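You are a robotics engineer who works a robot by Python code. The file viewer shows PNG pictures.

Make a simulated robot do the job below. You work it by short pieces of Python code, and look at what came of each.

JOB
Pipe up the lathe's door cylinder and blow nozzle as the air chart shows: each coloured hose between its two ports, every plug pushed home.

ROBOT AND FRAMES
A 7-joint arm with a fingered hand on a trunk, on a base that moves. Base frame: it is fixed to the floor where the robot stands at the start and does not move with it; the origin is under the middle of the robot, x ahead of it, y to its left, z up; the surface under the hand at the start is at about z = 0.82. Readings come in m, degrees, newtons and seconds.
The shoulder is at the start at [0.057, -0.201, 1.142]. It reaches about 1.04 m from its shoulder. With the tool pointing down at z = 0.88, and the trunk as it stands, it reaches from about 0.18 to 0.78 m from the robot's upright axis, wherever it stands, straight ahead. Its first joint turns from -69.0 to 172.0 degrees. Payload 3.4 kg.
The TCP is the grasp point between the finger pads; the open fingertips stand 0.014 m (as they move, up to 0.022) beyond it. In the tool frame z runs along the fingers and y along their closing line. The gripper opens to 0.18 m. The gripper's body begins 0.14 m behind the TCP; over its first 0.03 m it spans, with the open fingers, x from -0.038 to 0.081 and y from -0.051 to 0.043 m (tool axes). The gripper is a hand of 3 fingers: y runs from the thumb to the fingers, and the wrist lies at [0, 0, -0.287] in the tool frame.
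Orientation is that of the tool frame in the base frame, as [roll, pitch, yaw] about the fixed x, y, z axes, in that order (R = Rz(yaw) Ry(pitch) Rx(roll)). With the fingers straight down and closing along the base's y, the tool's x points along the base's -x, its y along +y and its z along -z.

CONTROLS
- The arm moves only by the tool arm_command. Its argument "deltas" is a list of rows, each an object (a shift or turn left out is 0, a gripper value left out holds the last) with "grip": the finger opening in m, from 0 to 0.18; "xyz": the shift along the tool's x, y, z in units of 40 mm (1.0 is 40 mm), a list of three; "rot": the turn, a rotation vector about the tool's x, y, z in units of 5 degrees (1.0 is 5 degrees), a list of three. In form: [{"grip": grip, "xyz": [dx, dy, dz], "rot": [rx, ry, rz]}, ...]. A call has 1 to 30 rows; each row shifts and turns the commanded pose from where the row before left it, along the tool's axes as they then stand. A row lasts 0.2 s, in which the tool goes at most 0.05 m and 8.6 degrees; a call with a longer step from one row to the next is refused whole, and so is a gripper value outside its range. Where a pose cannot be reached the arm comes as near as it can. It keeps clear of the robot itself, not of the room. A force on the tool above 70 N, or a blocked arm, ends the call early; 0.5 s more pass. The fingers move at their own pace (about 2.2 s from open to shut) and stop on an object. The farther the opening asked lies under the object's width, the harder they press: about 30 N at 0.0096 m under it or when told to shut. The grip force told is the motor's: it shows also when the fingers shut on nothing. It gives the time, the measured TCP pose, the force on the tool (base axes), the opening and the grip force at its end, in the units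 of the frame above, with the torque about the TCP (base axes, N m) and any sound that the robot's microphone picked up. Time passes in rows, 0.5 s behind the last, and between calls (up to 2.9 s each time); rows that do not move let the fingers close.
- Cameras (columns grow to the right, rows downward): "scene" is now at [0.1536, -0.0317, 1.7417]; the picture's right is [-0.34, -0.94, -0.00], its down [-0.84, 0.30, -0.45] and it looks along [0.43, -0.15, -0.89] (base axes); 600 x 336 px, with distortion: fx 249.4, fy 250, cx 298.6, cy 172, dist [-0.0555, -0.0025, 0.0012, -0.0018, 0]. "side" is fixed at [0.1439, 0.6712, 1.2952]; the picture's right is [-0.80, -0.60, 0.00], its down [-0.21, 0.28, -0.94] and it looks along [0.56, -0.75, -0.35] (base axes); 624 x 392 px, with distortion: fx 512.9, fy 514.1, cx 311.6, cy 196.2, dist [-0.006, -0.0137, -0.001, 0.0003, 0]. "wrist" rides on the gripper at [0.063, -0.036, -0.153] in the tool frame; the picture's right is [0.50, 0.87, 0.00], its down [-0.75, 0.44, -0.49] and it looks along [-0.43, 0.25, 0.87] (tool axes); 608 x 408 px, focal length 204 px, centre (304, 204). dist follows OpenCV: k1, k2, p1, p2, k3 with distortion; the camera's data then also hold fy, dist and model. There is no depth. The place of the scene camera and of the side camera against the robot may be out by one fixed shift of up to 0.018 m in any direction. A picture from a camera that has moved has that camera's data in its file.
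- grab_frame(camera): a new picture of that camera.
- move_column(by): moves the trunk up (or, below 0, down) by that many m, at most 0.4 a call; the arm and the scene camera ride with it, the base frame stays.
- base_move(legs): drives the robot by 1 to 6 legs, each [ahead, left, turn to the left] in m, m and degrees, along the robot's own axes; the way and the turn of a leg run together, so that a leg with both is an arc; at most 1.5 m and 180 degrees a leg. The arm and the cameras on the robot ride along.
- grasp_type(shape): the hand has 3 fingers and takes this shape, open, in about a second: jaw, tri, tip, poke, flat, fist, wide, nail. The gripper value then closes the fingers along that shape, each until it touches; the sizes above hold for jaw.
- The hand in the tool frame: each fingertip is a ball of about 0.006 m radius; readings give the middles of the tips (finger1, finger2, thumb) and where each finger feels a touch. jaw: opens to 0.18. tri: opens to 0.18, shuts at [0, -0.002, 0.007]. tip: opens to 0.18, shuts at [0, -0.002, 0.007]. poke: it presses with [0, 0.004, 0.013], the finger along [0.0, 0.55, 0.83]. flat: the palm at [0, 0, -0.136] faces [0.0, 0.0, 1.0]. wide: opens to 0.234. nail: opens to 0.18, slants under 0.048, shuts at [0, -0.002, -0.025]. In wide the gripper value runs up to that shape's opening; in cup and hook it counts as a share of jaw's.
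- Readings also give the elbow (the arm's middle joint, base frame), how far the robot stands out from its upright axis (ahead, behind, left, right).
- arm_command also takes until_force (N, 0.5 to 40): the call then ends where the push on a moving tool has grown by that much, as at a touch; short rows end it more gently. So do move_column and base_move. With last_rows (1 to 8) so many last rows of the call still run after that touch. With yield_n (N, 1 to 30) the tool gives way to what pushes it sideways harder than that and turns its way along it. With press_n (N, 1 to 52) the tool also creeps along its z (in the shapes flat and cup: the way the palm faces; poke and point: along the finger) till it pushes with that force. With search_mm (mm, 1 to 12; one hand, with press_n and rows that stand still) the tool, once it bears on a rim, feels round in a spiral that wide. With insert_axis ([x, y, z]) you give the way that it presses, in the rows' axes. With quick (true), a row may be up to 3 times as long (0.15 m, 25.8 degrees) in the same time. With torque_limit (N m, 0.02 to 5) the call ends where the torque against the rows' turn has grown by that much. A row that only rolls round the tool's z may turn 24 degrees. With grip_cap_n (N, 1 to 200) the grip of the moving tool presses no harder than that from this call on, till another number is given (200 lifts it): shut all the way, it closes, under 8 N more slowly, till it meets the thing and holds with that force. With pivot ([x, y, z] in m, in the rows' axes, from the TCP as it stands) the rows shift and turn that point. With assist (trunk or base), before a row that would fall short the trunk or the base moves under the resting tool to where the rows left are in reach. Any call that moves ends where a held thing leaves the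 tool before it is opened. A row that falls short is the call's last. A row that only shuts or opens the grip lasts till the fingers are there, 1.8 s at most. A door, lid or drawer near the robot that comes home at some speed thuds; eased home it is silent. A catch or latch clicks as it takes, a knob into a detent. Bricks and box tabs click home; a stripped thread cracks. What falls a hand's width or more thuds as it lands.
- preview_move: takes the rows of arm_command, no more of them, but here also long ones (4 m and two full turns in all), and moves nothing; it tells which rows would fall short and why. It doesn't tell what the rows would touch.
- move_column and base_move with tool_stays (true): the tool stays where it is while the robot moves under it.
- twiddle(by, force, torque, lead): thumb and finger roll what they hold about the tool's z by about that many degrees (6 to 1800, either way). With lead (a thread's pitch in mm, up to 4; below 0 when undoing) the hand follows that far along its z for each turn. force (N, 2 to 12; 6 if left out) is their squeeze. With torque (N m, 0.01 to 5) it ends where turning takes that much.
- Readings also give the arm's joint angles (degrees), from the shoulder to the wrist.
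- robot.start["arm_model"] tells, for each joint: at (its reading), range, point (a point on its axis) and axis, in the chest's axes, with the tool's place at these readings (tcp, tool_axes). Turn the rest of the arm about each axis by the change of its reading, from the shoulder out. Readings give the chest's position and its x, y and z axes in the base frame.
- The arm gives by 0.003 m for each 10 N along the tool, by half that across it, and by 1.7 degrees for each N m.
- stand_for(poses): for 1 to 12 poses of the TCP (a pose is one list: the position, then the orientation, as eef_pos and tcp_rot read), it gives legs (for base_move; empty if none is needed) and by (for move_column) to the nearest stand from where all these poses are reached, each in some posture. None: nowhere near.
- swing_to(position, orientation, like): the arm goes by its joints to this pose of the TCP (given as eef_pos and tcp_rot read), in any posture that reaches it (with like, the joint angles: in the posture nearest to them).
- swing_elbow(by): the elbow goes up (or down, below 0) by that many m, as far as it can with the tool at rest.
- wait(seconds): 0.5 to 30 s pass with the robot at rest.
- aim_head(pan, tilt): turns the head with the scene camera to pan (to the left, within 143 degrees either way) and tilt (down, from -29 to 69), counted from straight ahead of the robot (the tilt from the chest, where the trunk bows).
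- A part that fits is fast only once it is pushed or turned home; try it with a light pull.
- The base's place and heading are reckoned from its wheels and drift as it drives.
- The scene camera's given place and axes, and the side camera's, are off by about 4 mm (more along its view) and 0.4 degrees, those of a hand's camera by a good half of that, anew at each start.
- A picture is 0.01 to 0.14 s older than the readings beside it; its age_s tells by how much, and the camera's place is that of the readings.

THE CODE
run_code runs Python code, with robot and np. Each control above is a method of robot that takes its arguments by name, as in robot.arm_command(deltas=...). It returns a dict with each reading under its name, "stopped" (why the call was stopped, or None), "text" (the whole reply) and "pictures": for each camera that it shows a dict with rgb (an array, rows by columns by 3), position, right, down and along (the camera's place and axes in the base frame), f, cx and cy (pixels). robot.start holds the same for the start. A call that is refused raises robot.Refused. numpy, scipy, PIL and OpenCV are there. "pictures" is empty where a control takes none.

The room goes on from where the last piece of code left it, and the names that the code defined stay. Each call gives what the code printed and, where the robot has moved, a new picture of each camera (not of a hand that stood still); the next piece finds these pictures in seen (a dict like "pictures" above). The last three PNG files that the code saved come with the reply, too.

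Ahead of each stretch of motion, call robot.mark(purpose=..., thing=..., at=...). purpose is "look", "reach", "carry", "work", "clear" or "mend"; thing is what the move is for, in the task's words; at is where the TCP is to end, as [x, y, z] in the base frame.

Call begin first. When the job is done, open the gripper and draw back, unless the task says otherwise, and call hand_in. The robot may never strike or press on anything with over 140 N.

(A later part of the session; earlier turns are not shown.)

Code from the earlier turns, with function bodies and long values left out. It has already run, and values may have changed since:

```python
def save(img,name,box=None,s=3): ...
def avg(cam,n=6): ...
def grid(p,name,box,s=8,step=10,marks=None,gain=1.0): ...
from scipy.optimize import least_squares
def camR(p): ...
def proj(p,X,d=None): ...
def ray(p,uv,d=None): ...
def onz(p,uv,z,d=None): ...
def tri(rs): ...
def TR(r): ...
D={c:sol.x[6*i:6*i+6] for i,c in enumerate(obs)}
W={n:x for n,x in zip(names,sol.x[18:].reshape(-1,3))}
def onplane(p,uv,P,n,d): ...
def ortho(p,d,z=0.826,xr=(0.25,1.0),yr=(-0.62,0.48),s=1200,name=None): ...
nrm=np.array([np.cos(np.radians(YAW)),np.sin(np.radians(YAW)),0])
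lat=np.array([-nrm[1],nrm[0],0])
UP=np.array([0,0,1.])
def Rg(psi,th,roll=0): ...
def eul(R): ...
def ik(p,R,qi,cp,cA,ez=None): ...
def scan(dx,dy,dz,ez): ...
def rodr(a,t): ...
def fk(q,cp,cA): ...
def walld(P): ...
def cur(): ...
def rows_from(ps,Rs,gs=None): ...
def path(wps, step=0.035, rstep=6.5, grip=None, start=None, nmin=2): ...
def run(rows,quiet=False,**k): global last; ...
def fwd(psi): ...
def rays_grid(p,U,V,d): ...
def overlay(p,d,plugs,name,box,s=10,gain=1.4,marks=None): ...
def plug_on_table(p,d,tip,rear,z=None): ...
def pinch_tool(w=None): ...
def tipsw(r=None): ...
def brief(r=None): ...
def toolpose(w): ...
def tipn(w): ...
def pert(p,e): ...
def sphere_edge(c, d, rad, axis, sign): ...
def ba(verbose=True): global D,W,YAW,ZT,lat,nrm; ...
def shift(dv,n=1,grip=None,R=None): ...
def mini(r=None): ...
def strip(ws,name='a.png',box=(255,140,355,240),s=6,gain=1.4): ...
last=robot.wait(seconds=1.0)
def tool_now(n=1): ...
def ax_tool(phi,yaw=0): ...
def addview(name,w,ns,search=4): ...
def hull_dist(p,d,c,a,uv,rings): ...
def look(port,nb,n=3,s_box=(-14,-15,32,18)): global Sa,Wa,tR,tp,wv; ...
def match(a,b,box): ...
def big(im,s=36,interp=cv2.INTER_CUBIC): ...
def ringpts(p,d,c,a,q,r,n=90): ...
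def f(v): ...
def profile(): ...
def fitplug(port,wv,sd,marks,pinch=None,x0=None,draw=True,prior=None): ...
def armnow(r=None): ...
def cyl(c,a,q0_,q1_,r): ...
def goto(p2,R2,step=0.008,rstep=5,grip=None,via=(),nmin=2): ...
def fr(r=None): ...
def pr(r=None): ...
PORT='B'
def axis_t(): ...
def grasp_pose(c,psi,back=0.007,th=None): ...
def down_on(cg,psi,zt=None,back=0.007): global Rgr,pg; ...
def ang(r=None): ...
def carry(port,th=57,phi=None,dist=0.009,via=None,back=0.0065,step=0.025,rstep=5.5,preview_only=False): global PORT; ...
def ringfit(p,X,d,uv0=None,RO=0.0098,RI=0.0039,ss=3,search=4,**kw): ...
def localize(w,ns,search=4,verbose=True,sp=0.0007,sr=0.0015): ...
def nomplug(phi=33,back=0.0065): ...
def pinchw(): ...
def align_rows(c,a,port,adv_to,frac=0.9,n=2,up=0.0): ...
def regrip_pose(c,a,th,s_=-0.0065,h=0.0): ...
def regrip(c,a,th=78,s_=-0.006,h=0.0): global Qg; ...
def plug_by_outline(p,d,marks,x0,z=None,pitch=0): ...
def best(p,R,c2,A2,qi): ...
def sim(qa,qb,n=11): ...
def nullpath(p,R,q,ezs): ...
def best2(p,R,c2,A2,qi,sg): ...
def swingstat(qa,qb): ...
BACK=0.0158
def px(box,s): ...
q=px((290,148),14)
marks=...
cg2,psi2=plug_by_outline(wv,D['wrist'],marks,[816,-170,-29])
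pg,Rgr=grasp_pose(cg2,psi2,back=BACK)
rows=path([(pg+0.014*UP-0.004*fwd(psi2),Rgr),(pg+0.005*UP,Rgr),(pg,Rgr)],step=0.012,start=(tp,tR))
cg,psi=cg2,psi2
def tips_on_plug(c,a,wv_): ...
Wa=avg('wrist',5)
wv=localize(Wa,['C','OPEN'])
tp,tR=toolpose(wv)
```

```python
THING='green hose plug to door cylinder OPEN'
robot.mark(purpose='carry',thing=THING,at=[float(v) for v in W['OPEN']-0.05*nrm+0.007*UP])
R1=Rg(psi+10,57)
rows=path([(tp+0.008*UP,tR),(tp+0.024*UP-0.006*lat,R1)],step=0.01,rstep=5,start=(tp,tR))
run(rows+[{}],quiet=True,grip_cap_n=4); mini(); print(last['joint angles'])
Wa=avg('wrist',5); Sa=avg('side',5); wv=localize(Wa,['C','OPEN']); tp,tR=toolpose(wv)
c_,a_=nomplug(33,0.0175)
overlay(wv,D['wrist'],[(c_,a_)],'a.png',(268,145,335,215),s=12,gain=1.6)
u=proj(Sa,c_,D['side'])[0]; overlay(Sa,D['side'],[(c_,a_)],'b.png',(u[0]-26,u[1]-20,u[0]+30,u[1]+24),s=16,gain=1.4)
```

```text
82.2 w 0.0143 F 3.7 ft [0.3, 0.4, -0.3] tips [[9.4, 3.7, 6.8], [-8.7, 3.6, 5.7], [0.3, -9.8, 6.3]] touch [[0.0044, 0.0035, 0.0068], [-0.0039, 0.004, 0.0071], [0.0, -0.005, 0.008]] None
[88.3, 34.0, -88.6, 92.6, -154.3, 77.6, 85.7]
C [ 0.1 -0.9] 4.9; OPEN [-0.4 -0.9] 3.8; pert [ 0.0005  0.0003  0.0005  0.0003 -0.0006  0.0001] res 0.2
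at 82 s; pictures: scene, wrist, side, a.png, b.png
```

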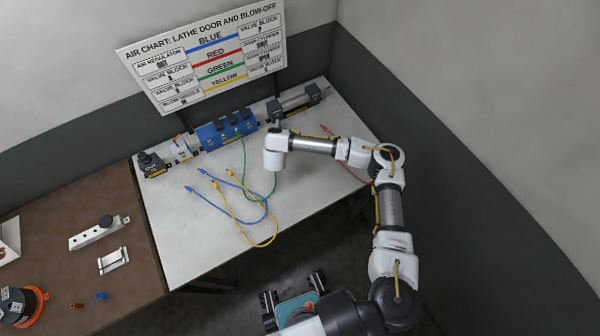

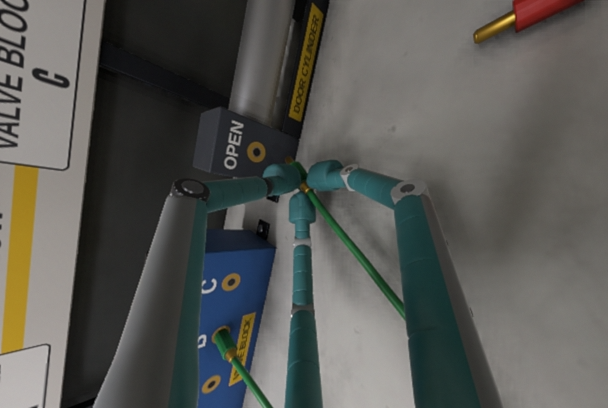

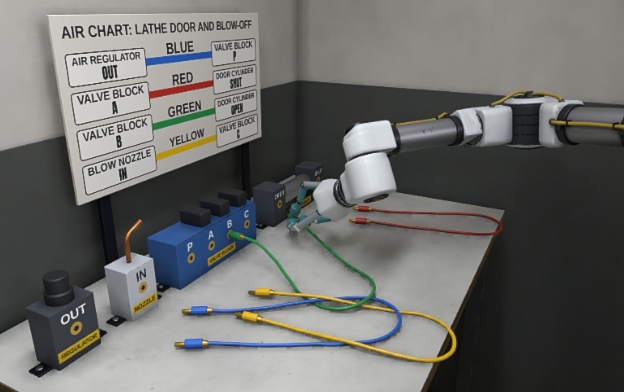

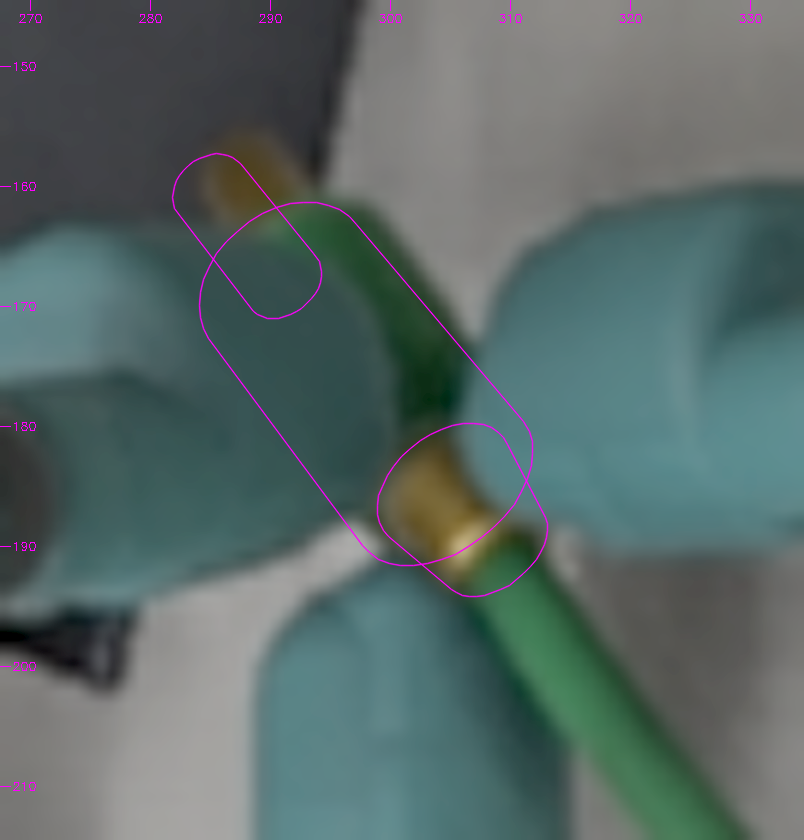

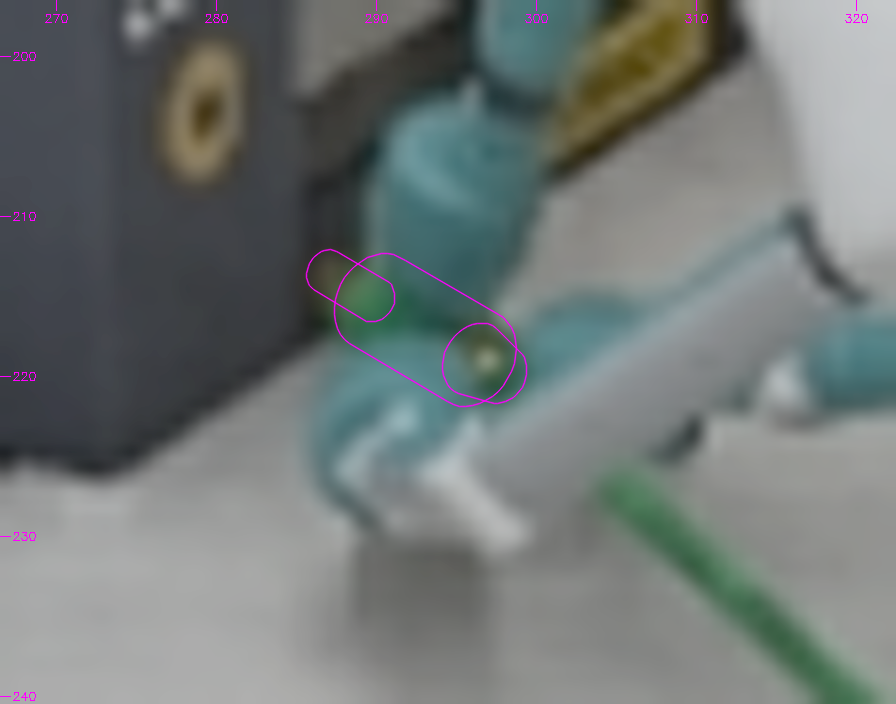

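```python
carry('OPEN',th=62,phi=28,dist=0.010,back=0.0175,step=0.02,rstep=5)
look('OPEN',['C','B'],n=5)
grid(Wa,'b.png',(270,140,330,205),s=13,step=5,gain=1.8)
```

```text
7 every row is in reach
84.4 w 0.0108 F 4.4 ft [-0.1, -0.1, -0.1] tips [[8.9, 5.0, 5.4], [-9.1, 3.3, 6.4], [-0.7, -7.6, 4.4]] touch [[0.0047, 0.0037, 0.0087], [-0.0035, 0.0035, 0.0073], [0.0017, -0.004, 0.0096]] None
[-5.0, -6.0] [-0.1 -0.1 -0.1] [91.1, 51.4, -93.1, 97.0, -149.2, 40.0, 65.8]
C [-2.2  1.2] 4.6; B unusable 11.240452395169088; pert [-0.0009  0.0004 -0.0003 -0.0001  0.0006  0.0011] res 0.5

TCP from port (along,left,up mm) [-59.6  -0.7   8.6]
at 84 s; pictures: scene, wrist, side, a.png, b.png
```

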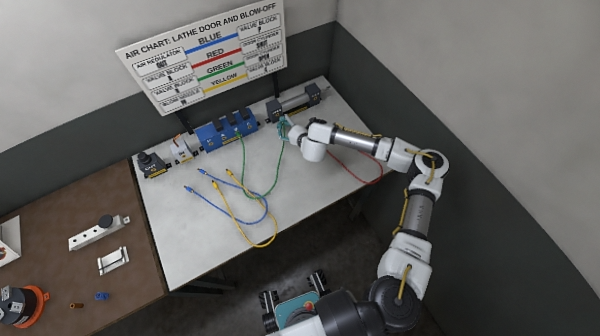

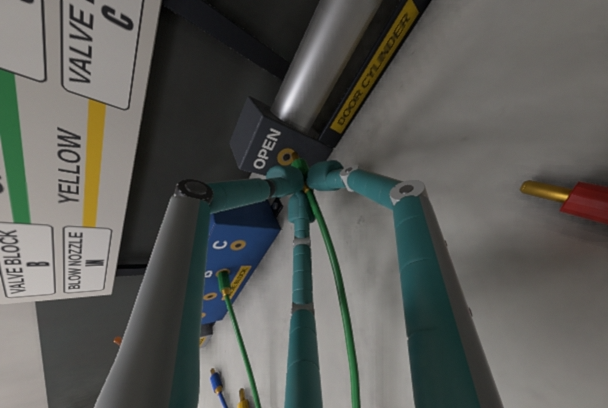

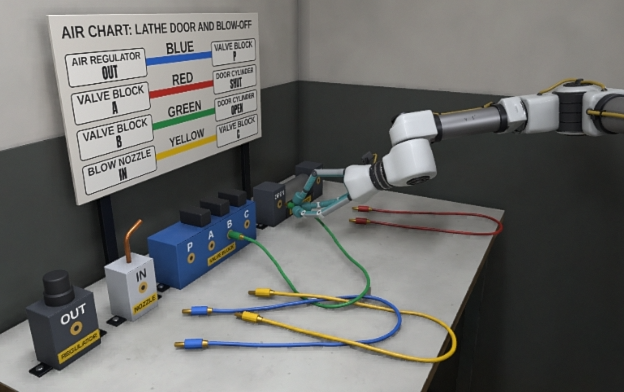

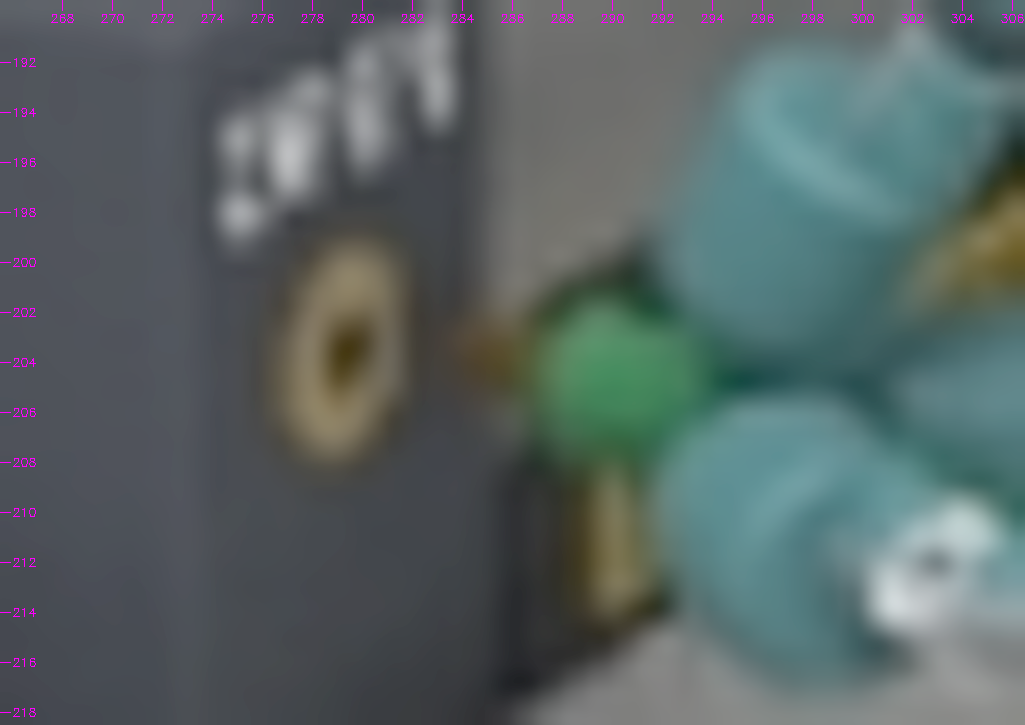

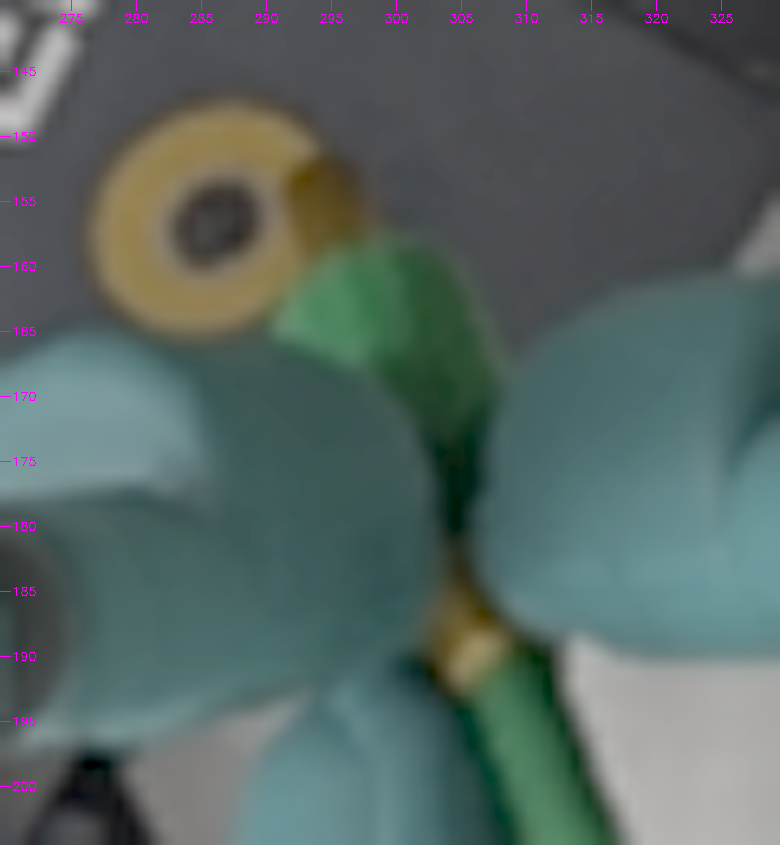

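```python
print(proj(Wa,W['OPEN'],D['wrist']),proj(Sa,W['OPEN'],D['side']))
msk=np.zeros(Wa['rgb'].shape[:2],bool); msk[149:175,290:310]=True
uv,t,e=ringfit(Wa,W['OPEN'],D['wrist'],mask=msk); print(uv,t,e)
def localize2(w,obs,sp=0.0009,sr=0.002):
    def f(e): return np.r_[e[:3]/sp,e[3:]/sr,np.concatenate([(proj(pert(w,e),W[n],D['wrist'])[0]-uv)/sg for n,(uv,sg) in obs.items()])]
    s=least_squares(f,np.zeros(6),x_scale=1e-3); print('pert',s.x.round(4),'res',s.fun[6:].round(1)); return pert(w,s.x)
uvC=ringfit(Wa,W['C'],D['wrist'])[0]
wv=localize2(Wa,{'OPEN':(uv,0.15),'C':(uvC,0.3)}); tp,tR=toolpose(wv)
marks=[('w','pt',(294.3,154.2),26,0.4),('w','pin',(291.3,154.5),0.4),('w','pin',(297.6,154.8),0.4),('w','body',(303.3,159.6),0.4),('w','body',(307.5,167.5),0.4),('w','body',(290.2,164.7),0.5),('w','line',(307.3,191),0.7),
 ('s','pt',(283.9,203.8),27.5,0.35),('s','body',(290,201.2),0.4),('s','body',(290,208.1),0.4),('s','body',(286.7,204.6),0.4)]
Tt=np.array(last['touch']); pin_=tp+tR@((Tt[0]+Tt[1])/2*np.array([1,0.6,1]))
x,c_,a_=fitplug('OPEN',wv,Sa,marks,pinch=pin_)
print('axis in tool',tR.T@a_)
```

```text
[[286.1046 158.2092]] [[279.2736 203.497 ]]
[286.087  156.7282] [-1.4752  0.8587] 3.887626643051386
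pert [-0.0006  0.0009 -0.0004 -0.0002  0.0006  0.0013] res [-0.2  0.2  0.4  0.1]
tip along,left,up [mm], yaw,pitch [ -6.9  -8.5  -1.7 -10.   -5.4] +- [0.6 0.3 0.4 0.9 1. ] res [-0.7 -0.4  0.1  1.  -0.8 -0.7 -1.6  0.3 -0.6  0.4 -0.2 -0.6  0.8  0.7  0.1  0.  -0.5  0. ]
pinch along plug -19.1
axis in tool [ 0.1755 -0.374   0.9107]
at 84 s; pictures: a.png, b.png
```

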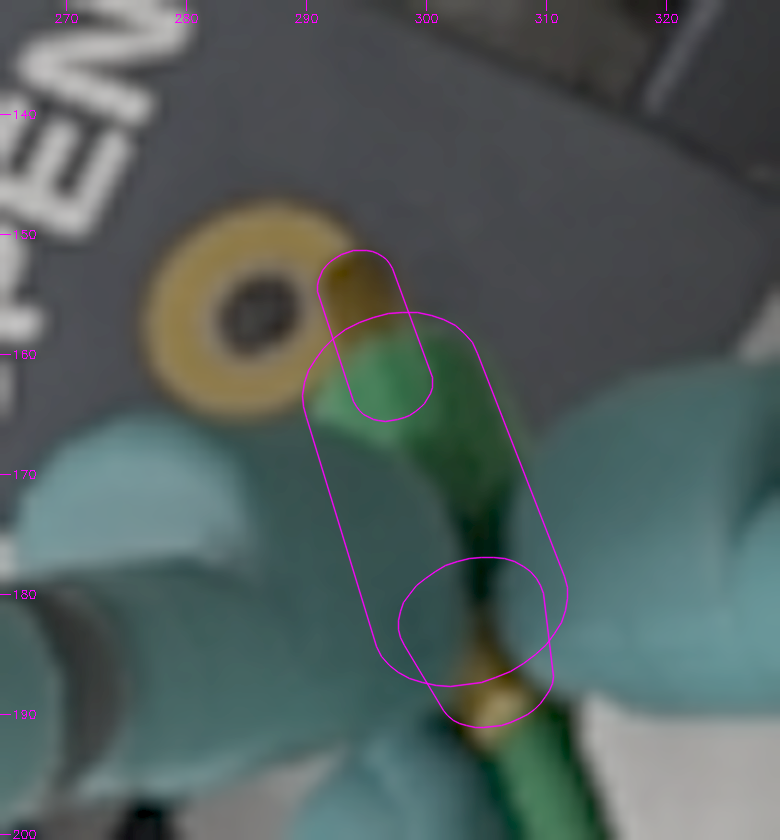

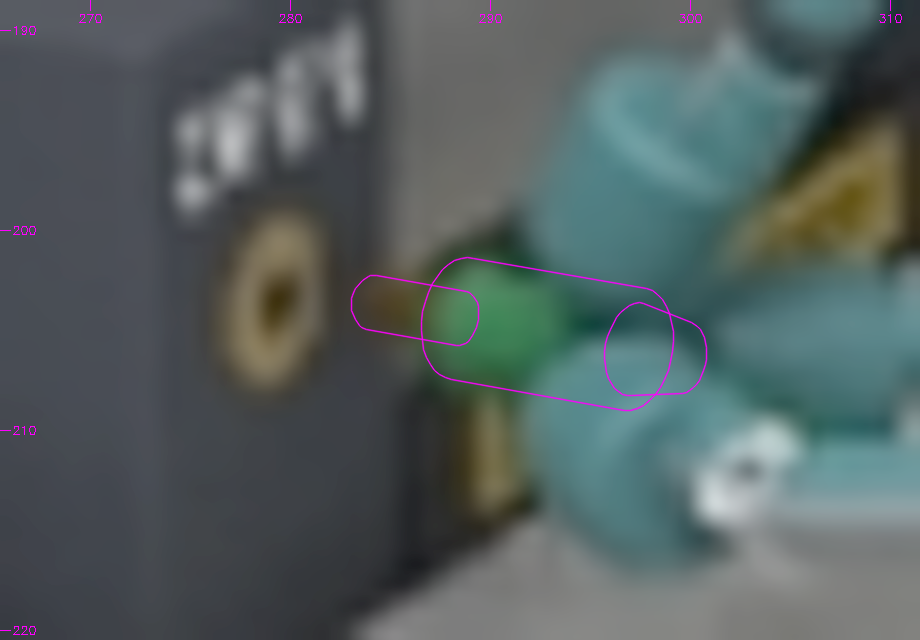

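```python
c_=c_-0.001*a_
rows,p2,R2=align_rows(c_,a_,'OPEN',-0.0025,frac=0.65,n=3,up=0.0004)
print(len(rows),robot.preview_move(deltas=rows)['text'].split('\n')[0])
run(rows+[{}],quiet=True); mini(); print(fr(),last['joint angles'])
look('OPEN',['C'],n=5)
grid(Wa,'b.png',(270,140,330,205),s=13,step=5,gain=1.8)
print(proj(Wa,W['OPEN'],D['wrist']),proj(wv,W['OPEN'],D['wrist']))
```

```text
4 every row is in reach
85.8 w 0.0108 F 4.2 ft [-0.4, 0.9, 1.0] tips [[8.9, 5.0, 5.4], [-9.1, 3.3, 6.4], [-0.7, -7.6, 4.4]] touch [[0.0058, 0.0039, 0.0094], [-0.004, 0.0038, 0.0072], [0.0008, -0.0045, 0.0099]] None
[-0.2  1.   1. ] [89.4, 53.3, -93.3, 95.3, -151.2, 29.6, 63.0]
C [-0.8  1.1] 4.4; pert [-0.0004  0.     -0.0005 -0.0005  0.0005  0.0004] res 0.2

TCP from port (along,left,up mm) [-54.2   2.6   6.9]
[[294.6951 153.3936]] [[294.0843 152.8207]]
at 86 s; pictures: scene, wrist, side, a.png, b.png
```

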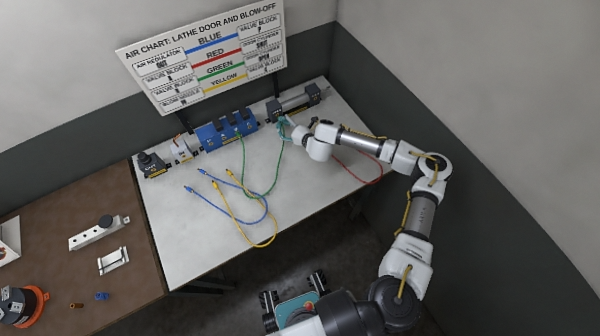

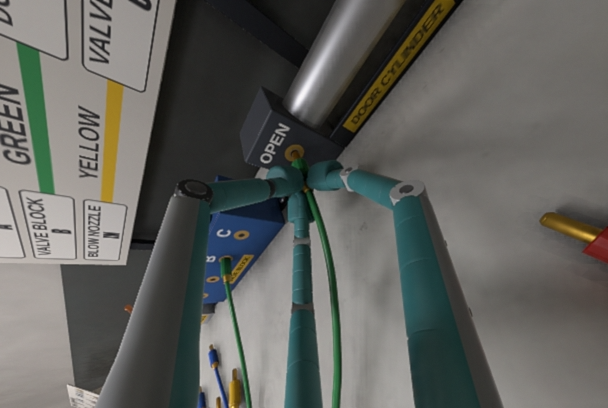

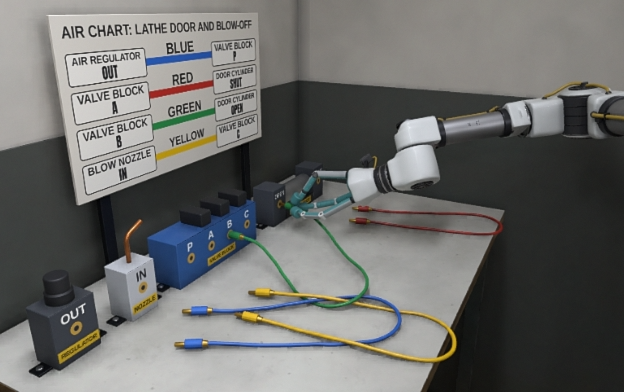

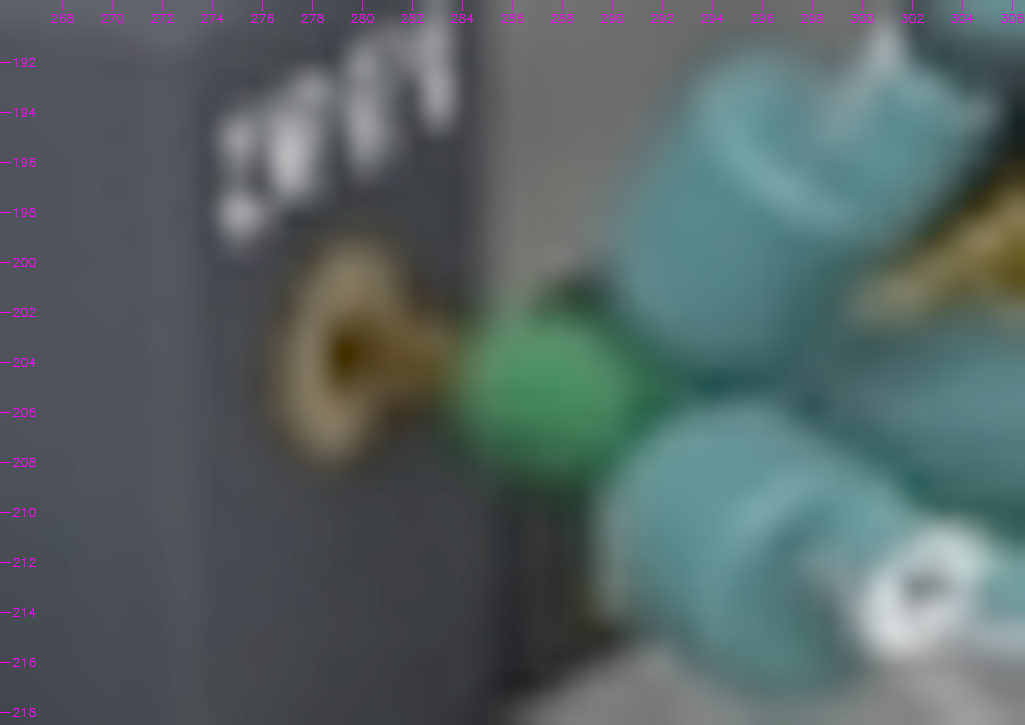

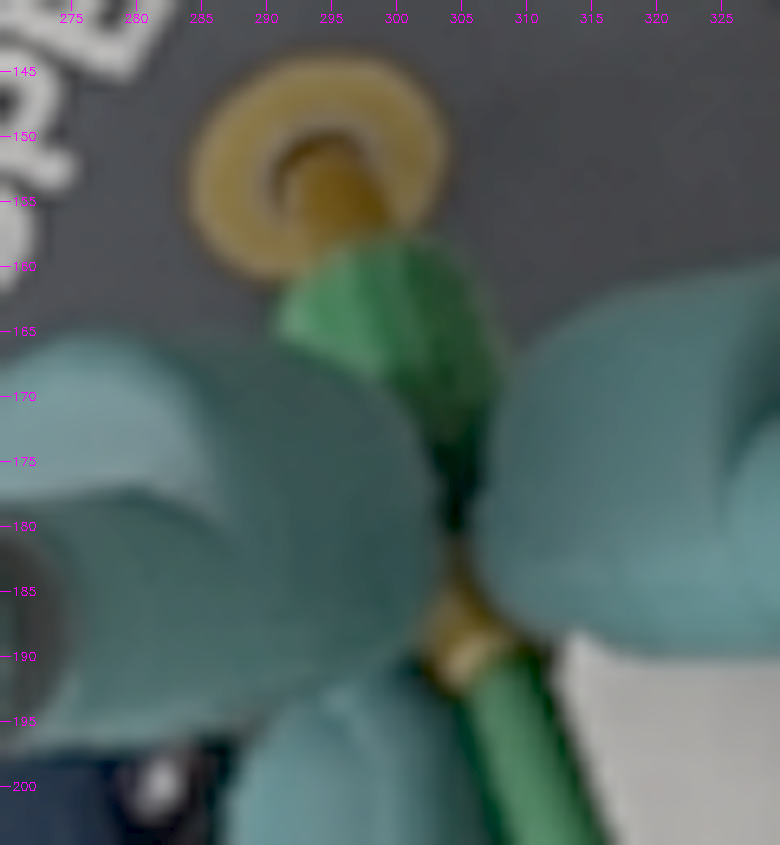

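```python
robot.mark(purpose='work',thing='push green plug home in door cylinder OPEN',at=[float(v) for v in tp+0.02*nrm])
rows=shift(0.005*nrm,2)+shift(0.005*nrm-0.002*lat-0.0008*UP,2)+[{},{}]
run(rows,quiet=True,grip_cap_n=5); mini(); print(fr(),pr(),last['joint angles'])
look('OPEN',['C'],n=4)
grid(Wa,'b.png',(270,140,330,205),s=13,step=5,gain=1.8)
```

```text
87.1 w 0.0083 F 5.0 ft [-6.2, 0.0, 1.5] tips [[9.1, 4.5, 7.5], [-8.9, 2.5, 6.4], [-0.7, -4.4, 5.7]] touch [[0.0054, 0.0044, 0.0097], [-0.0046, 0.0031, 0.0072], [0.0006, -0.0029, 0.0114]] None
[-5.8 -0.1  0.1] [-46.3   2.    6.1] [89.6, 52.4, -93.6, 93.3, -150.2, 28.5, 62.2]
C [2.3 0.7] 4.2; pert [ 0.0007 -0.0007 -0.0008 -0.0011  0.0001 -0.0011] res 0.4

TCP from port (along,left,up mm) [-47.2   2.2   6.1]
at 87 s; pictures: scene, wrist, side, a.png, b.png
```

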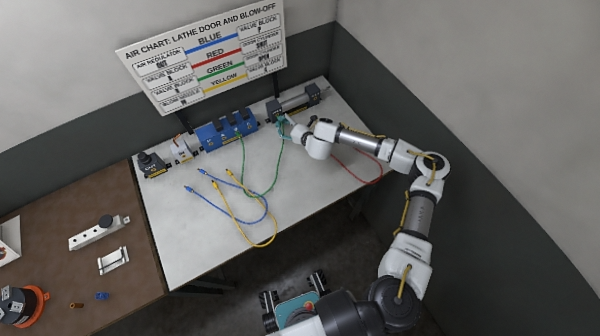

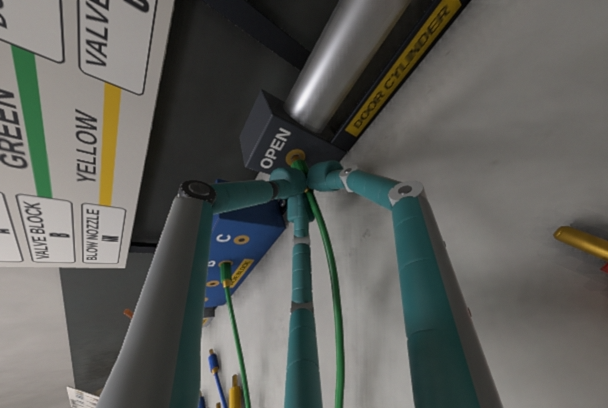

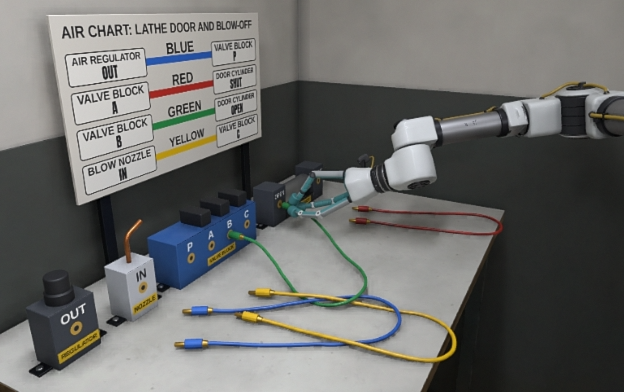

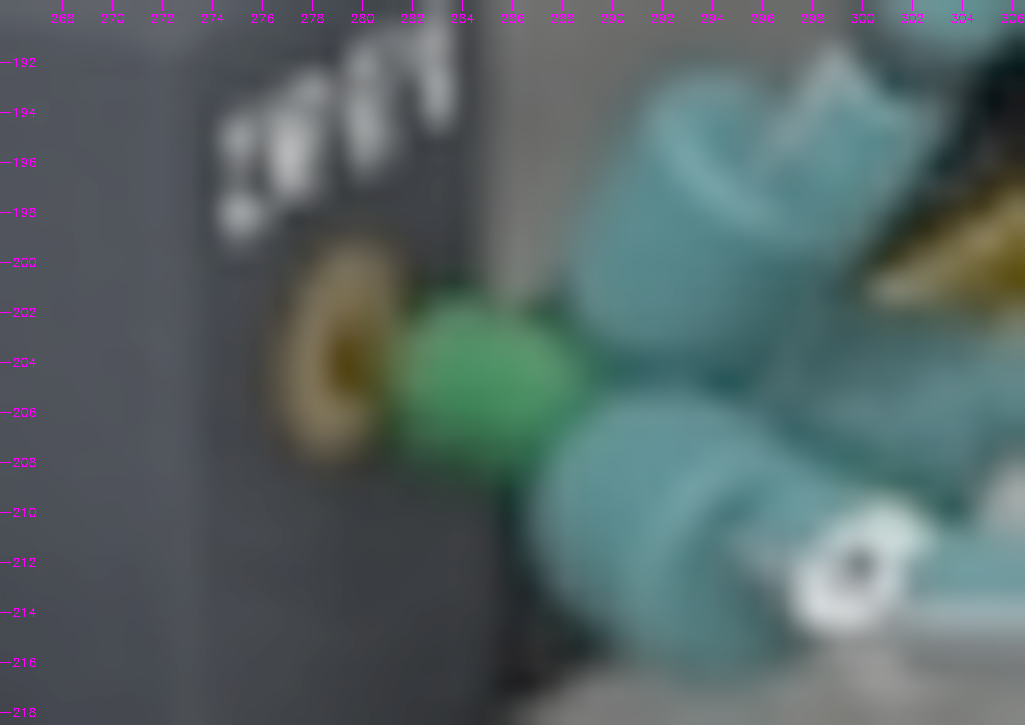

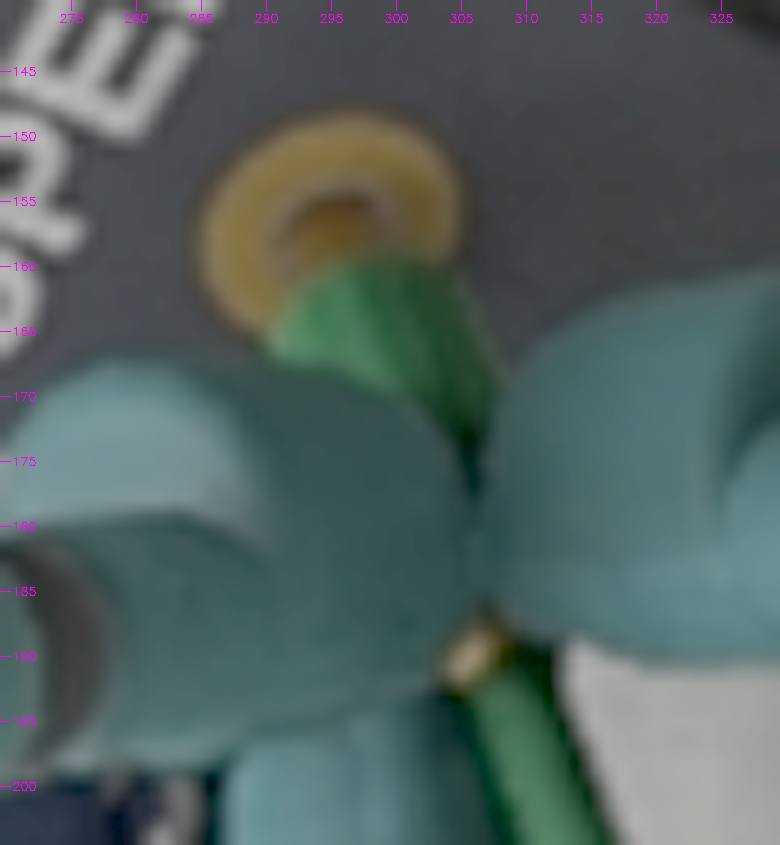

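```python
run([{}]*8,quiet=True,press_n=16,insert_axis=axis_t(),grip_cap_n=6); brief(); print(fr(),pr())
look('OPEN',['C'],n=4)
grid(Wa,'b.png',(270,140,330,205),s=13,step=5,gain=1.8)
```

```text
clock: 88.9
eef_pos: [0.8254, -0.1878, 0.8765]
tcp_rot: [-114.3, 0.0, -73.7]
ft_force: [-15.6, -2.4, 2.9]
mean force: [-10.05, -1.75, 1.79]
torque: [-0.01, 0.11, 0.01]
width: 0.007
finger_force: 5.7
fingertips: [[0.0085, 0.0056, 0.0065], [-0.008, 0.0017, 0.0058], [0.0009, -0.0014, 0.0038]]
touch: [[0.0063, 0.0071, 0.0116], [-0.0046, 0.0034, 0.0092], [0.0003, -0.002, 0.0092]]
joint angles: [90.0, 51.6, -94.0, 91.7, -148.9, 27.8, 61.2]
elbow: [0.3177, -0.4814, 1.1118]
[-10.2  -0.1   1.8] [-42.3   0.2   6.5]
C [1.2 1.2] 4.4; pert [ 0.0003 -0.0005 -0.001  -0.0012  0.0003 -0.0006] res 0.5

TCP from port (along,left,up mm) [-42.2   0.7   7.5]
at 89 s; pictures: scene, wrist, side, a.png, b.png
```

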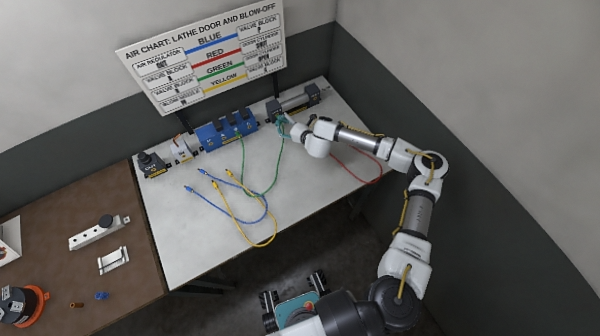

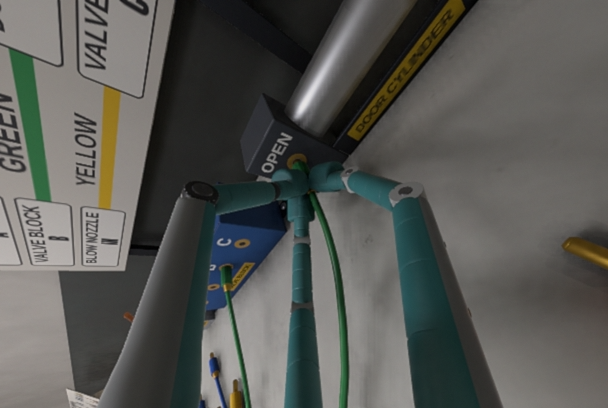

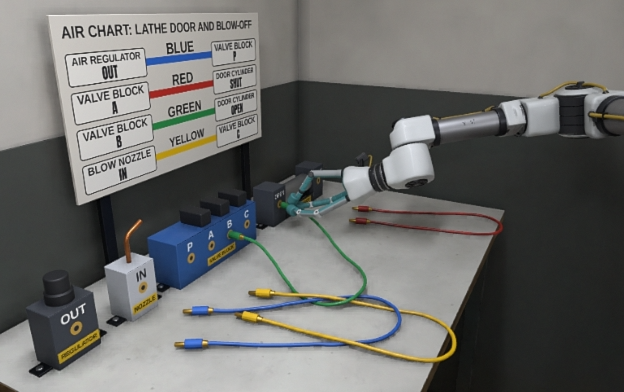

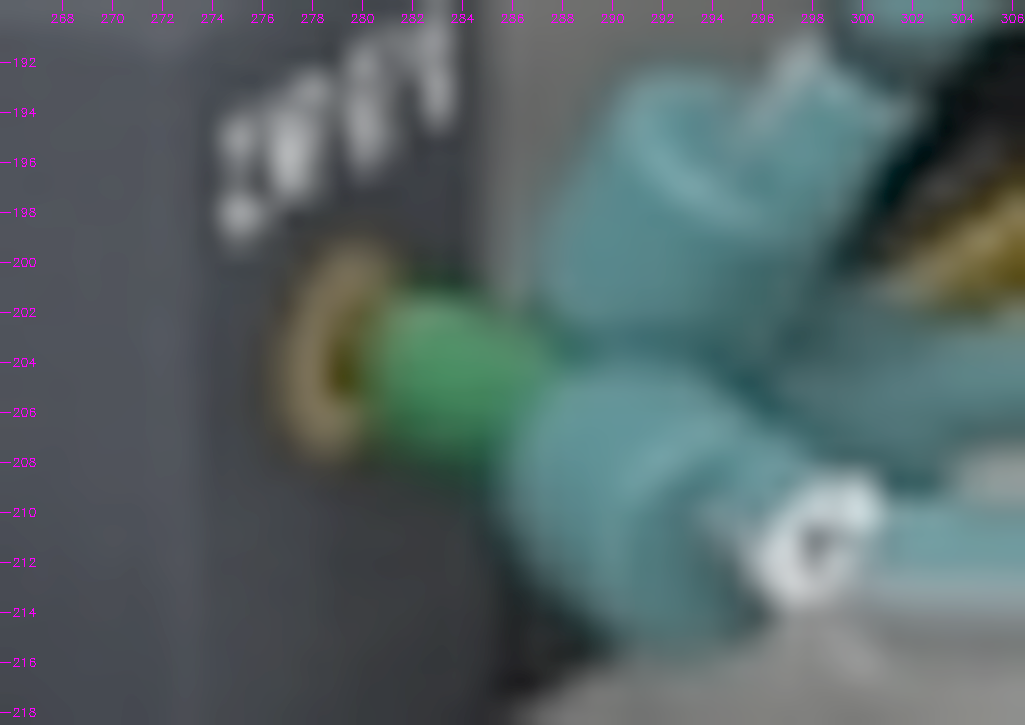

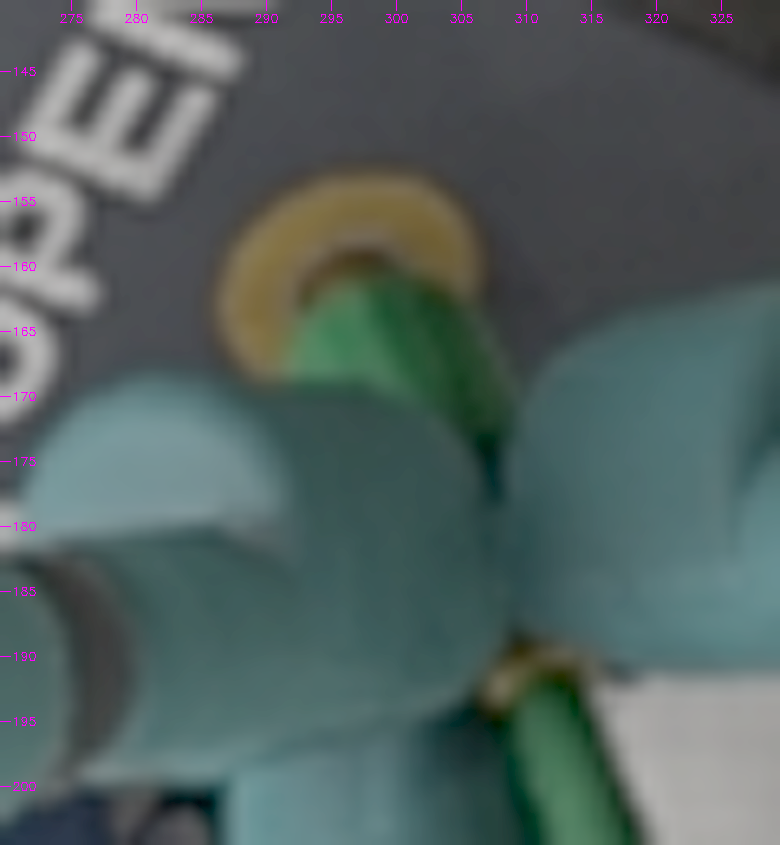

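```python
run(shift(0.0016*UP,1)+[{}]*9,quiet=True,press_n=20,insert_axis=axis_t()); brief(); print(fr(),pr())
look('OPEN',['C'],n=4)
grid(Wa,'b.png',(270,140,330,205),s=13,step=5,gain=1.8)
```

```text
clock: 91.2
eef_pos: [0.8262, -0.1858, 0.8784]
tcp_rot: [-114.5, 0.0, -73.7]
ft_force: [-19.9, -4.1, 2.1]
mean force: [-18.08, -3.87, 2.62]
torque: [-0.05, 0.14, 0.02]
width: 0.0075
finger_force: 5.0
fingertips: [[0.0088, 0.0062, 0.0067], [-0.008, 0.0029, 0.0062], [-0.0001, -0.0008, 0.0046]]
touch: [[0.0067, 0.0066, 0.0105], [-0.0062, 0.0053, 0.0111], [0.0, 0.0001, 0.0082]]
joint angles: [90.3, 51.3, -94.2, 91.2, -148.1, 27.8, 60.5]
elbow: [0.3183, -0.4799, 1.1123]
[-18.5  -0.8   2.6] [-41.2   2.    8.4]
C [-0.7  0.8] 4.8; pert [-0.0003  0.     -0.0003 -0.0003  0.0003  0.0003] res 0.2

TCP from port (along,left,up mm) [-40.9   0.9   8.5]
at 91 s; pictures: scene, wrist, side, a.png, b.png
```

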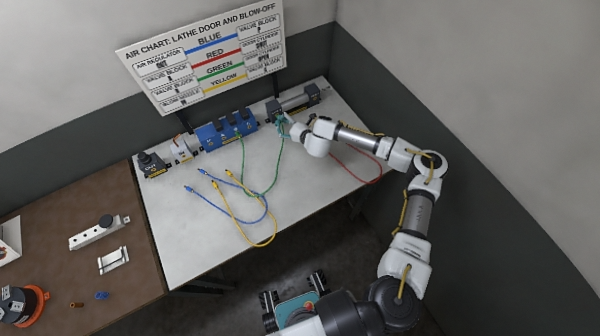

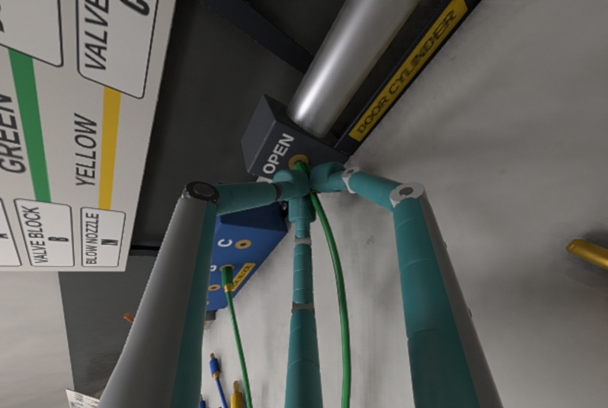

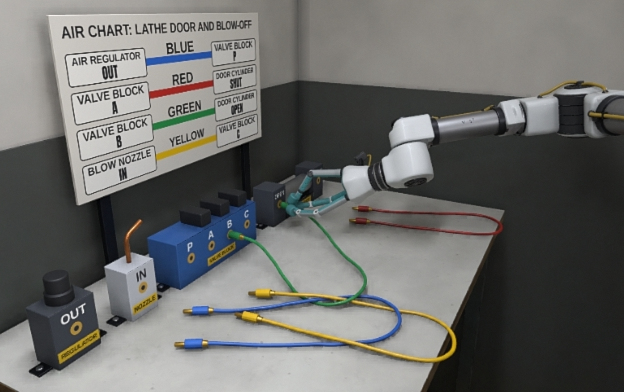

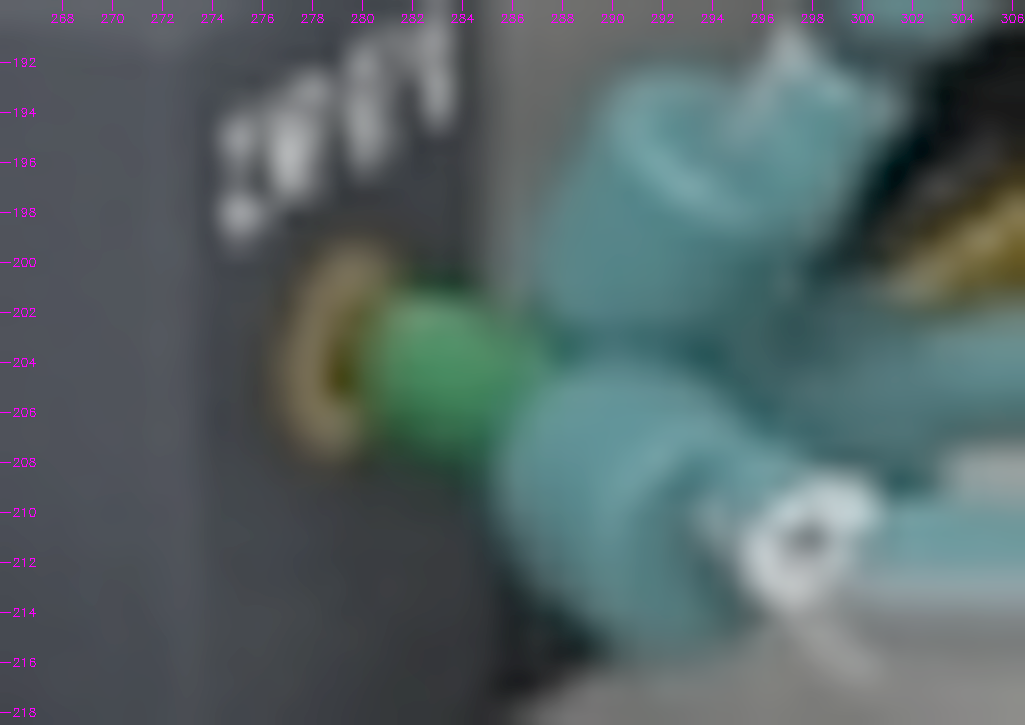

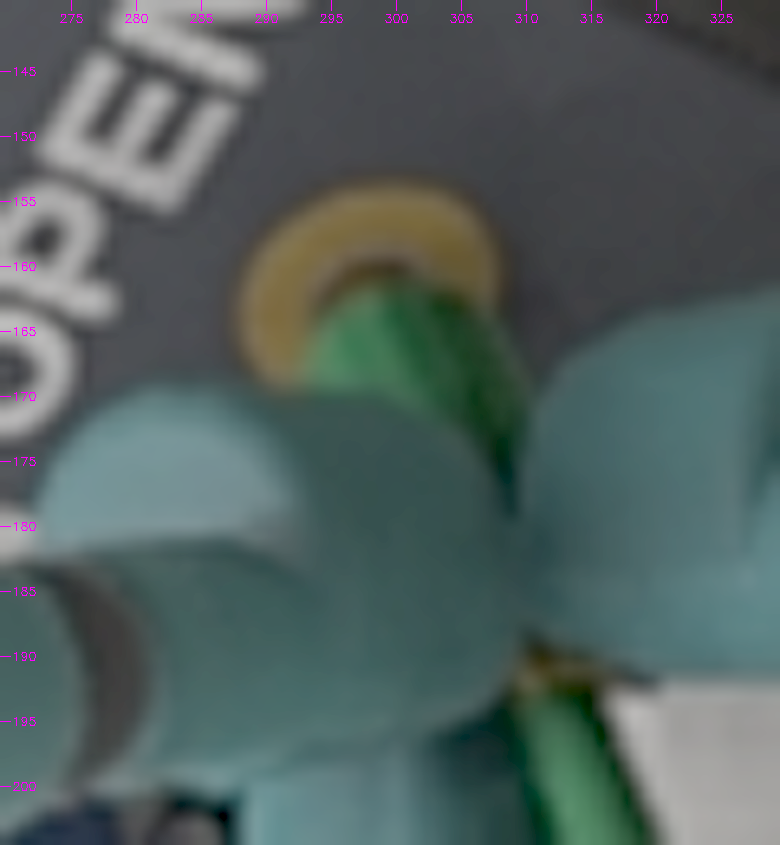

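```python
def wrench(r=None,p=None):
    r=r or last; F=np.array(r['ft_force']); Tq=np.array(r['torque']); d=(np.array(r['eef_pos']) if p is None else p)-W[PORT]
    M=Tq+np.cross(d,F); B=np.array([nrm,lat,UP]); return (B@F).round(1),(B@M*1000).round(0)
print(wrench())
run(shift(-0.0017*lat+0.0005*UP,1)+[{}]*7,quiet=True,press_n=26,insert_axis=axis_t(),grip_cap_n=3); brief(); print(fr(),pr(),wrench())
look('OPEN',['C'],n=4)
grid(Wa,'b.png',(270,140,330,205),s=13,step=5,gain=1.8)
```

```text
(array([-20.3,  -0.8,   2.1]), array([-16.,  62.,  92.]))
clock: 93.0
eef_pos: [0.8341, -0.1864, 0.8801]
tcp_rot: [-114.5, 0.1, -73.6]
ft_force: [-23.6, -3.0, 3.7]
mean force: [-18.25, -2.64, 3.21]
torque: [-0.03, 0.19, 0.07]
width: 0.0078
finger_force: 3.6
fingertips: [[0.0088, 0.0062, 0.0067], [-0.0089, 0.0035, 0.0069], [-0.0001, -0.0008, 0.0046]]
touch: [[0.0067, 0.0074, 0.0104], [-0.0065, 0.0072, 0.0119], [0.0006, -0.0002, 0.0093]]
joint angles: [90.9, 50.5, -94.8, 89.3, -146.5, 26.6, 59.3]
elbow: [0.3236, -0.4793, 1.1135]
heard: snap
[-18.4   0.4   3.2] [-33.5   0.1  10.1] (array([-23.8,   0.9,   3.7]), array([-7., 76., 41.]))
C [-0.1  0.5] 4.5; pert [-0.0001 -0.0001 -0.0003 -0.0003  0.0002  0.0001] res 0.1

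TCP from port (along,left,up mm) [-34.2  -0.3  10.1]
at 93 s; pictures: scene, wrist, side, a.png, b.png
```

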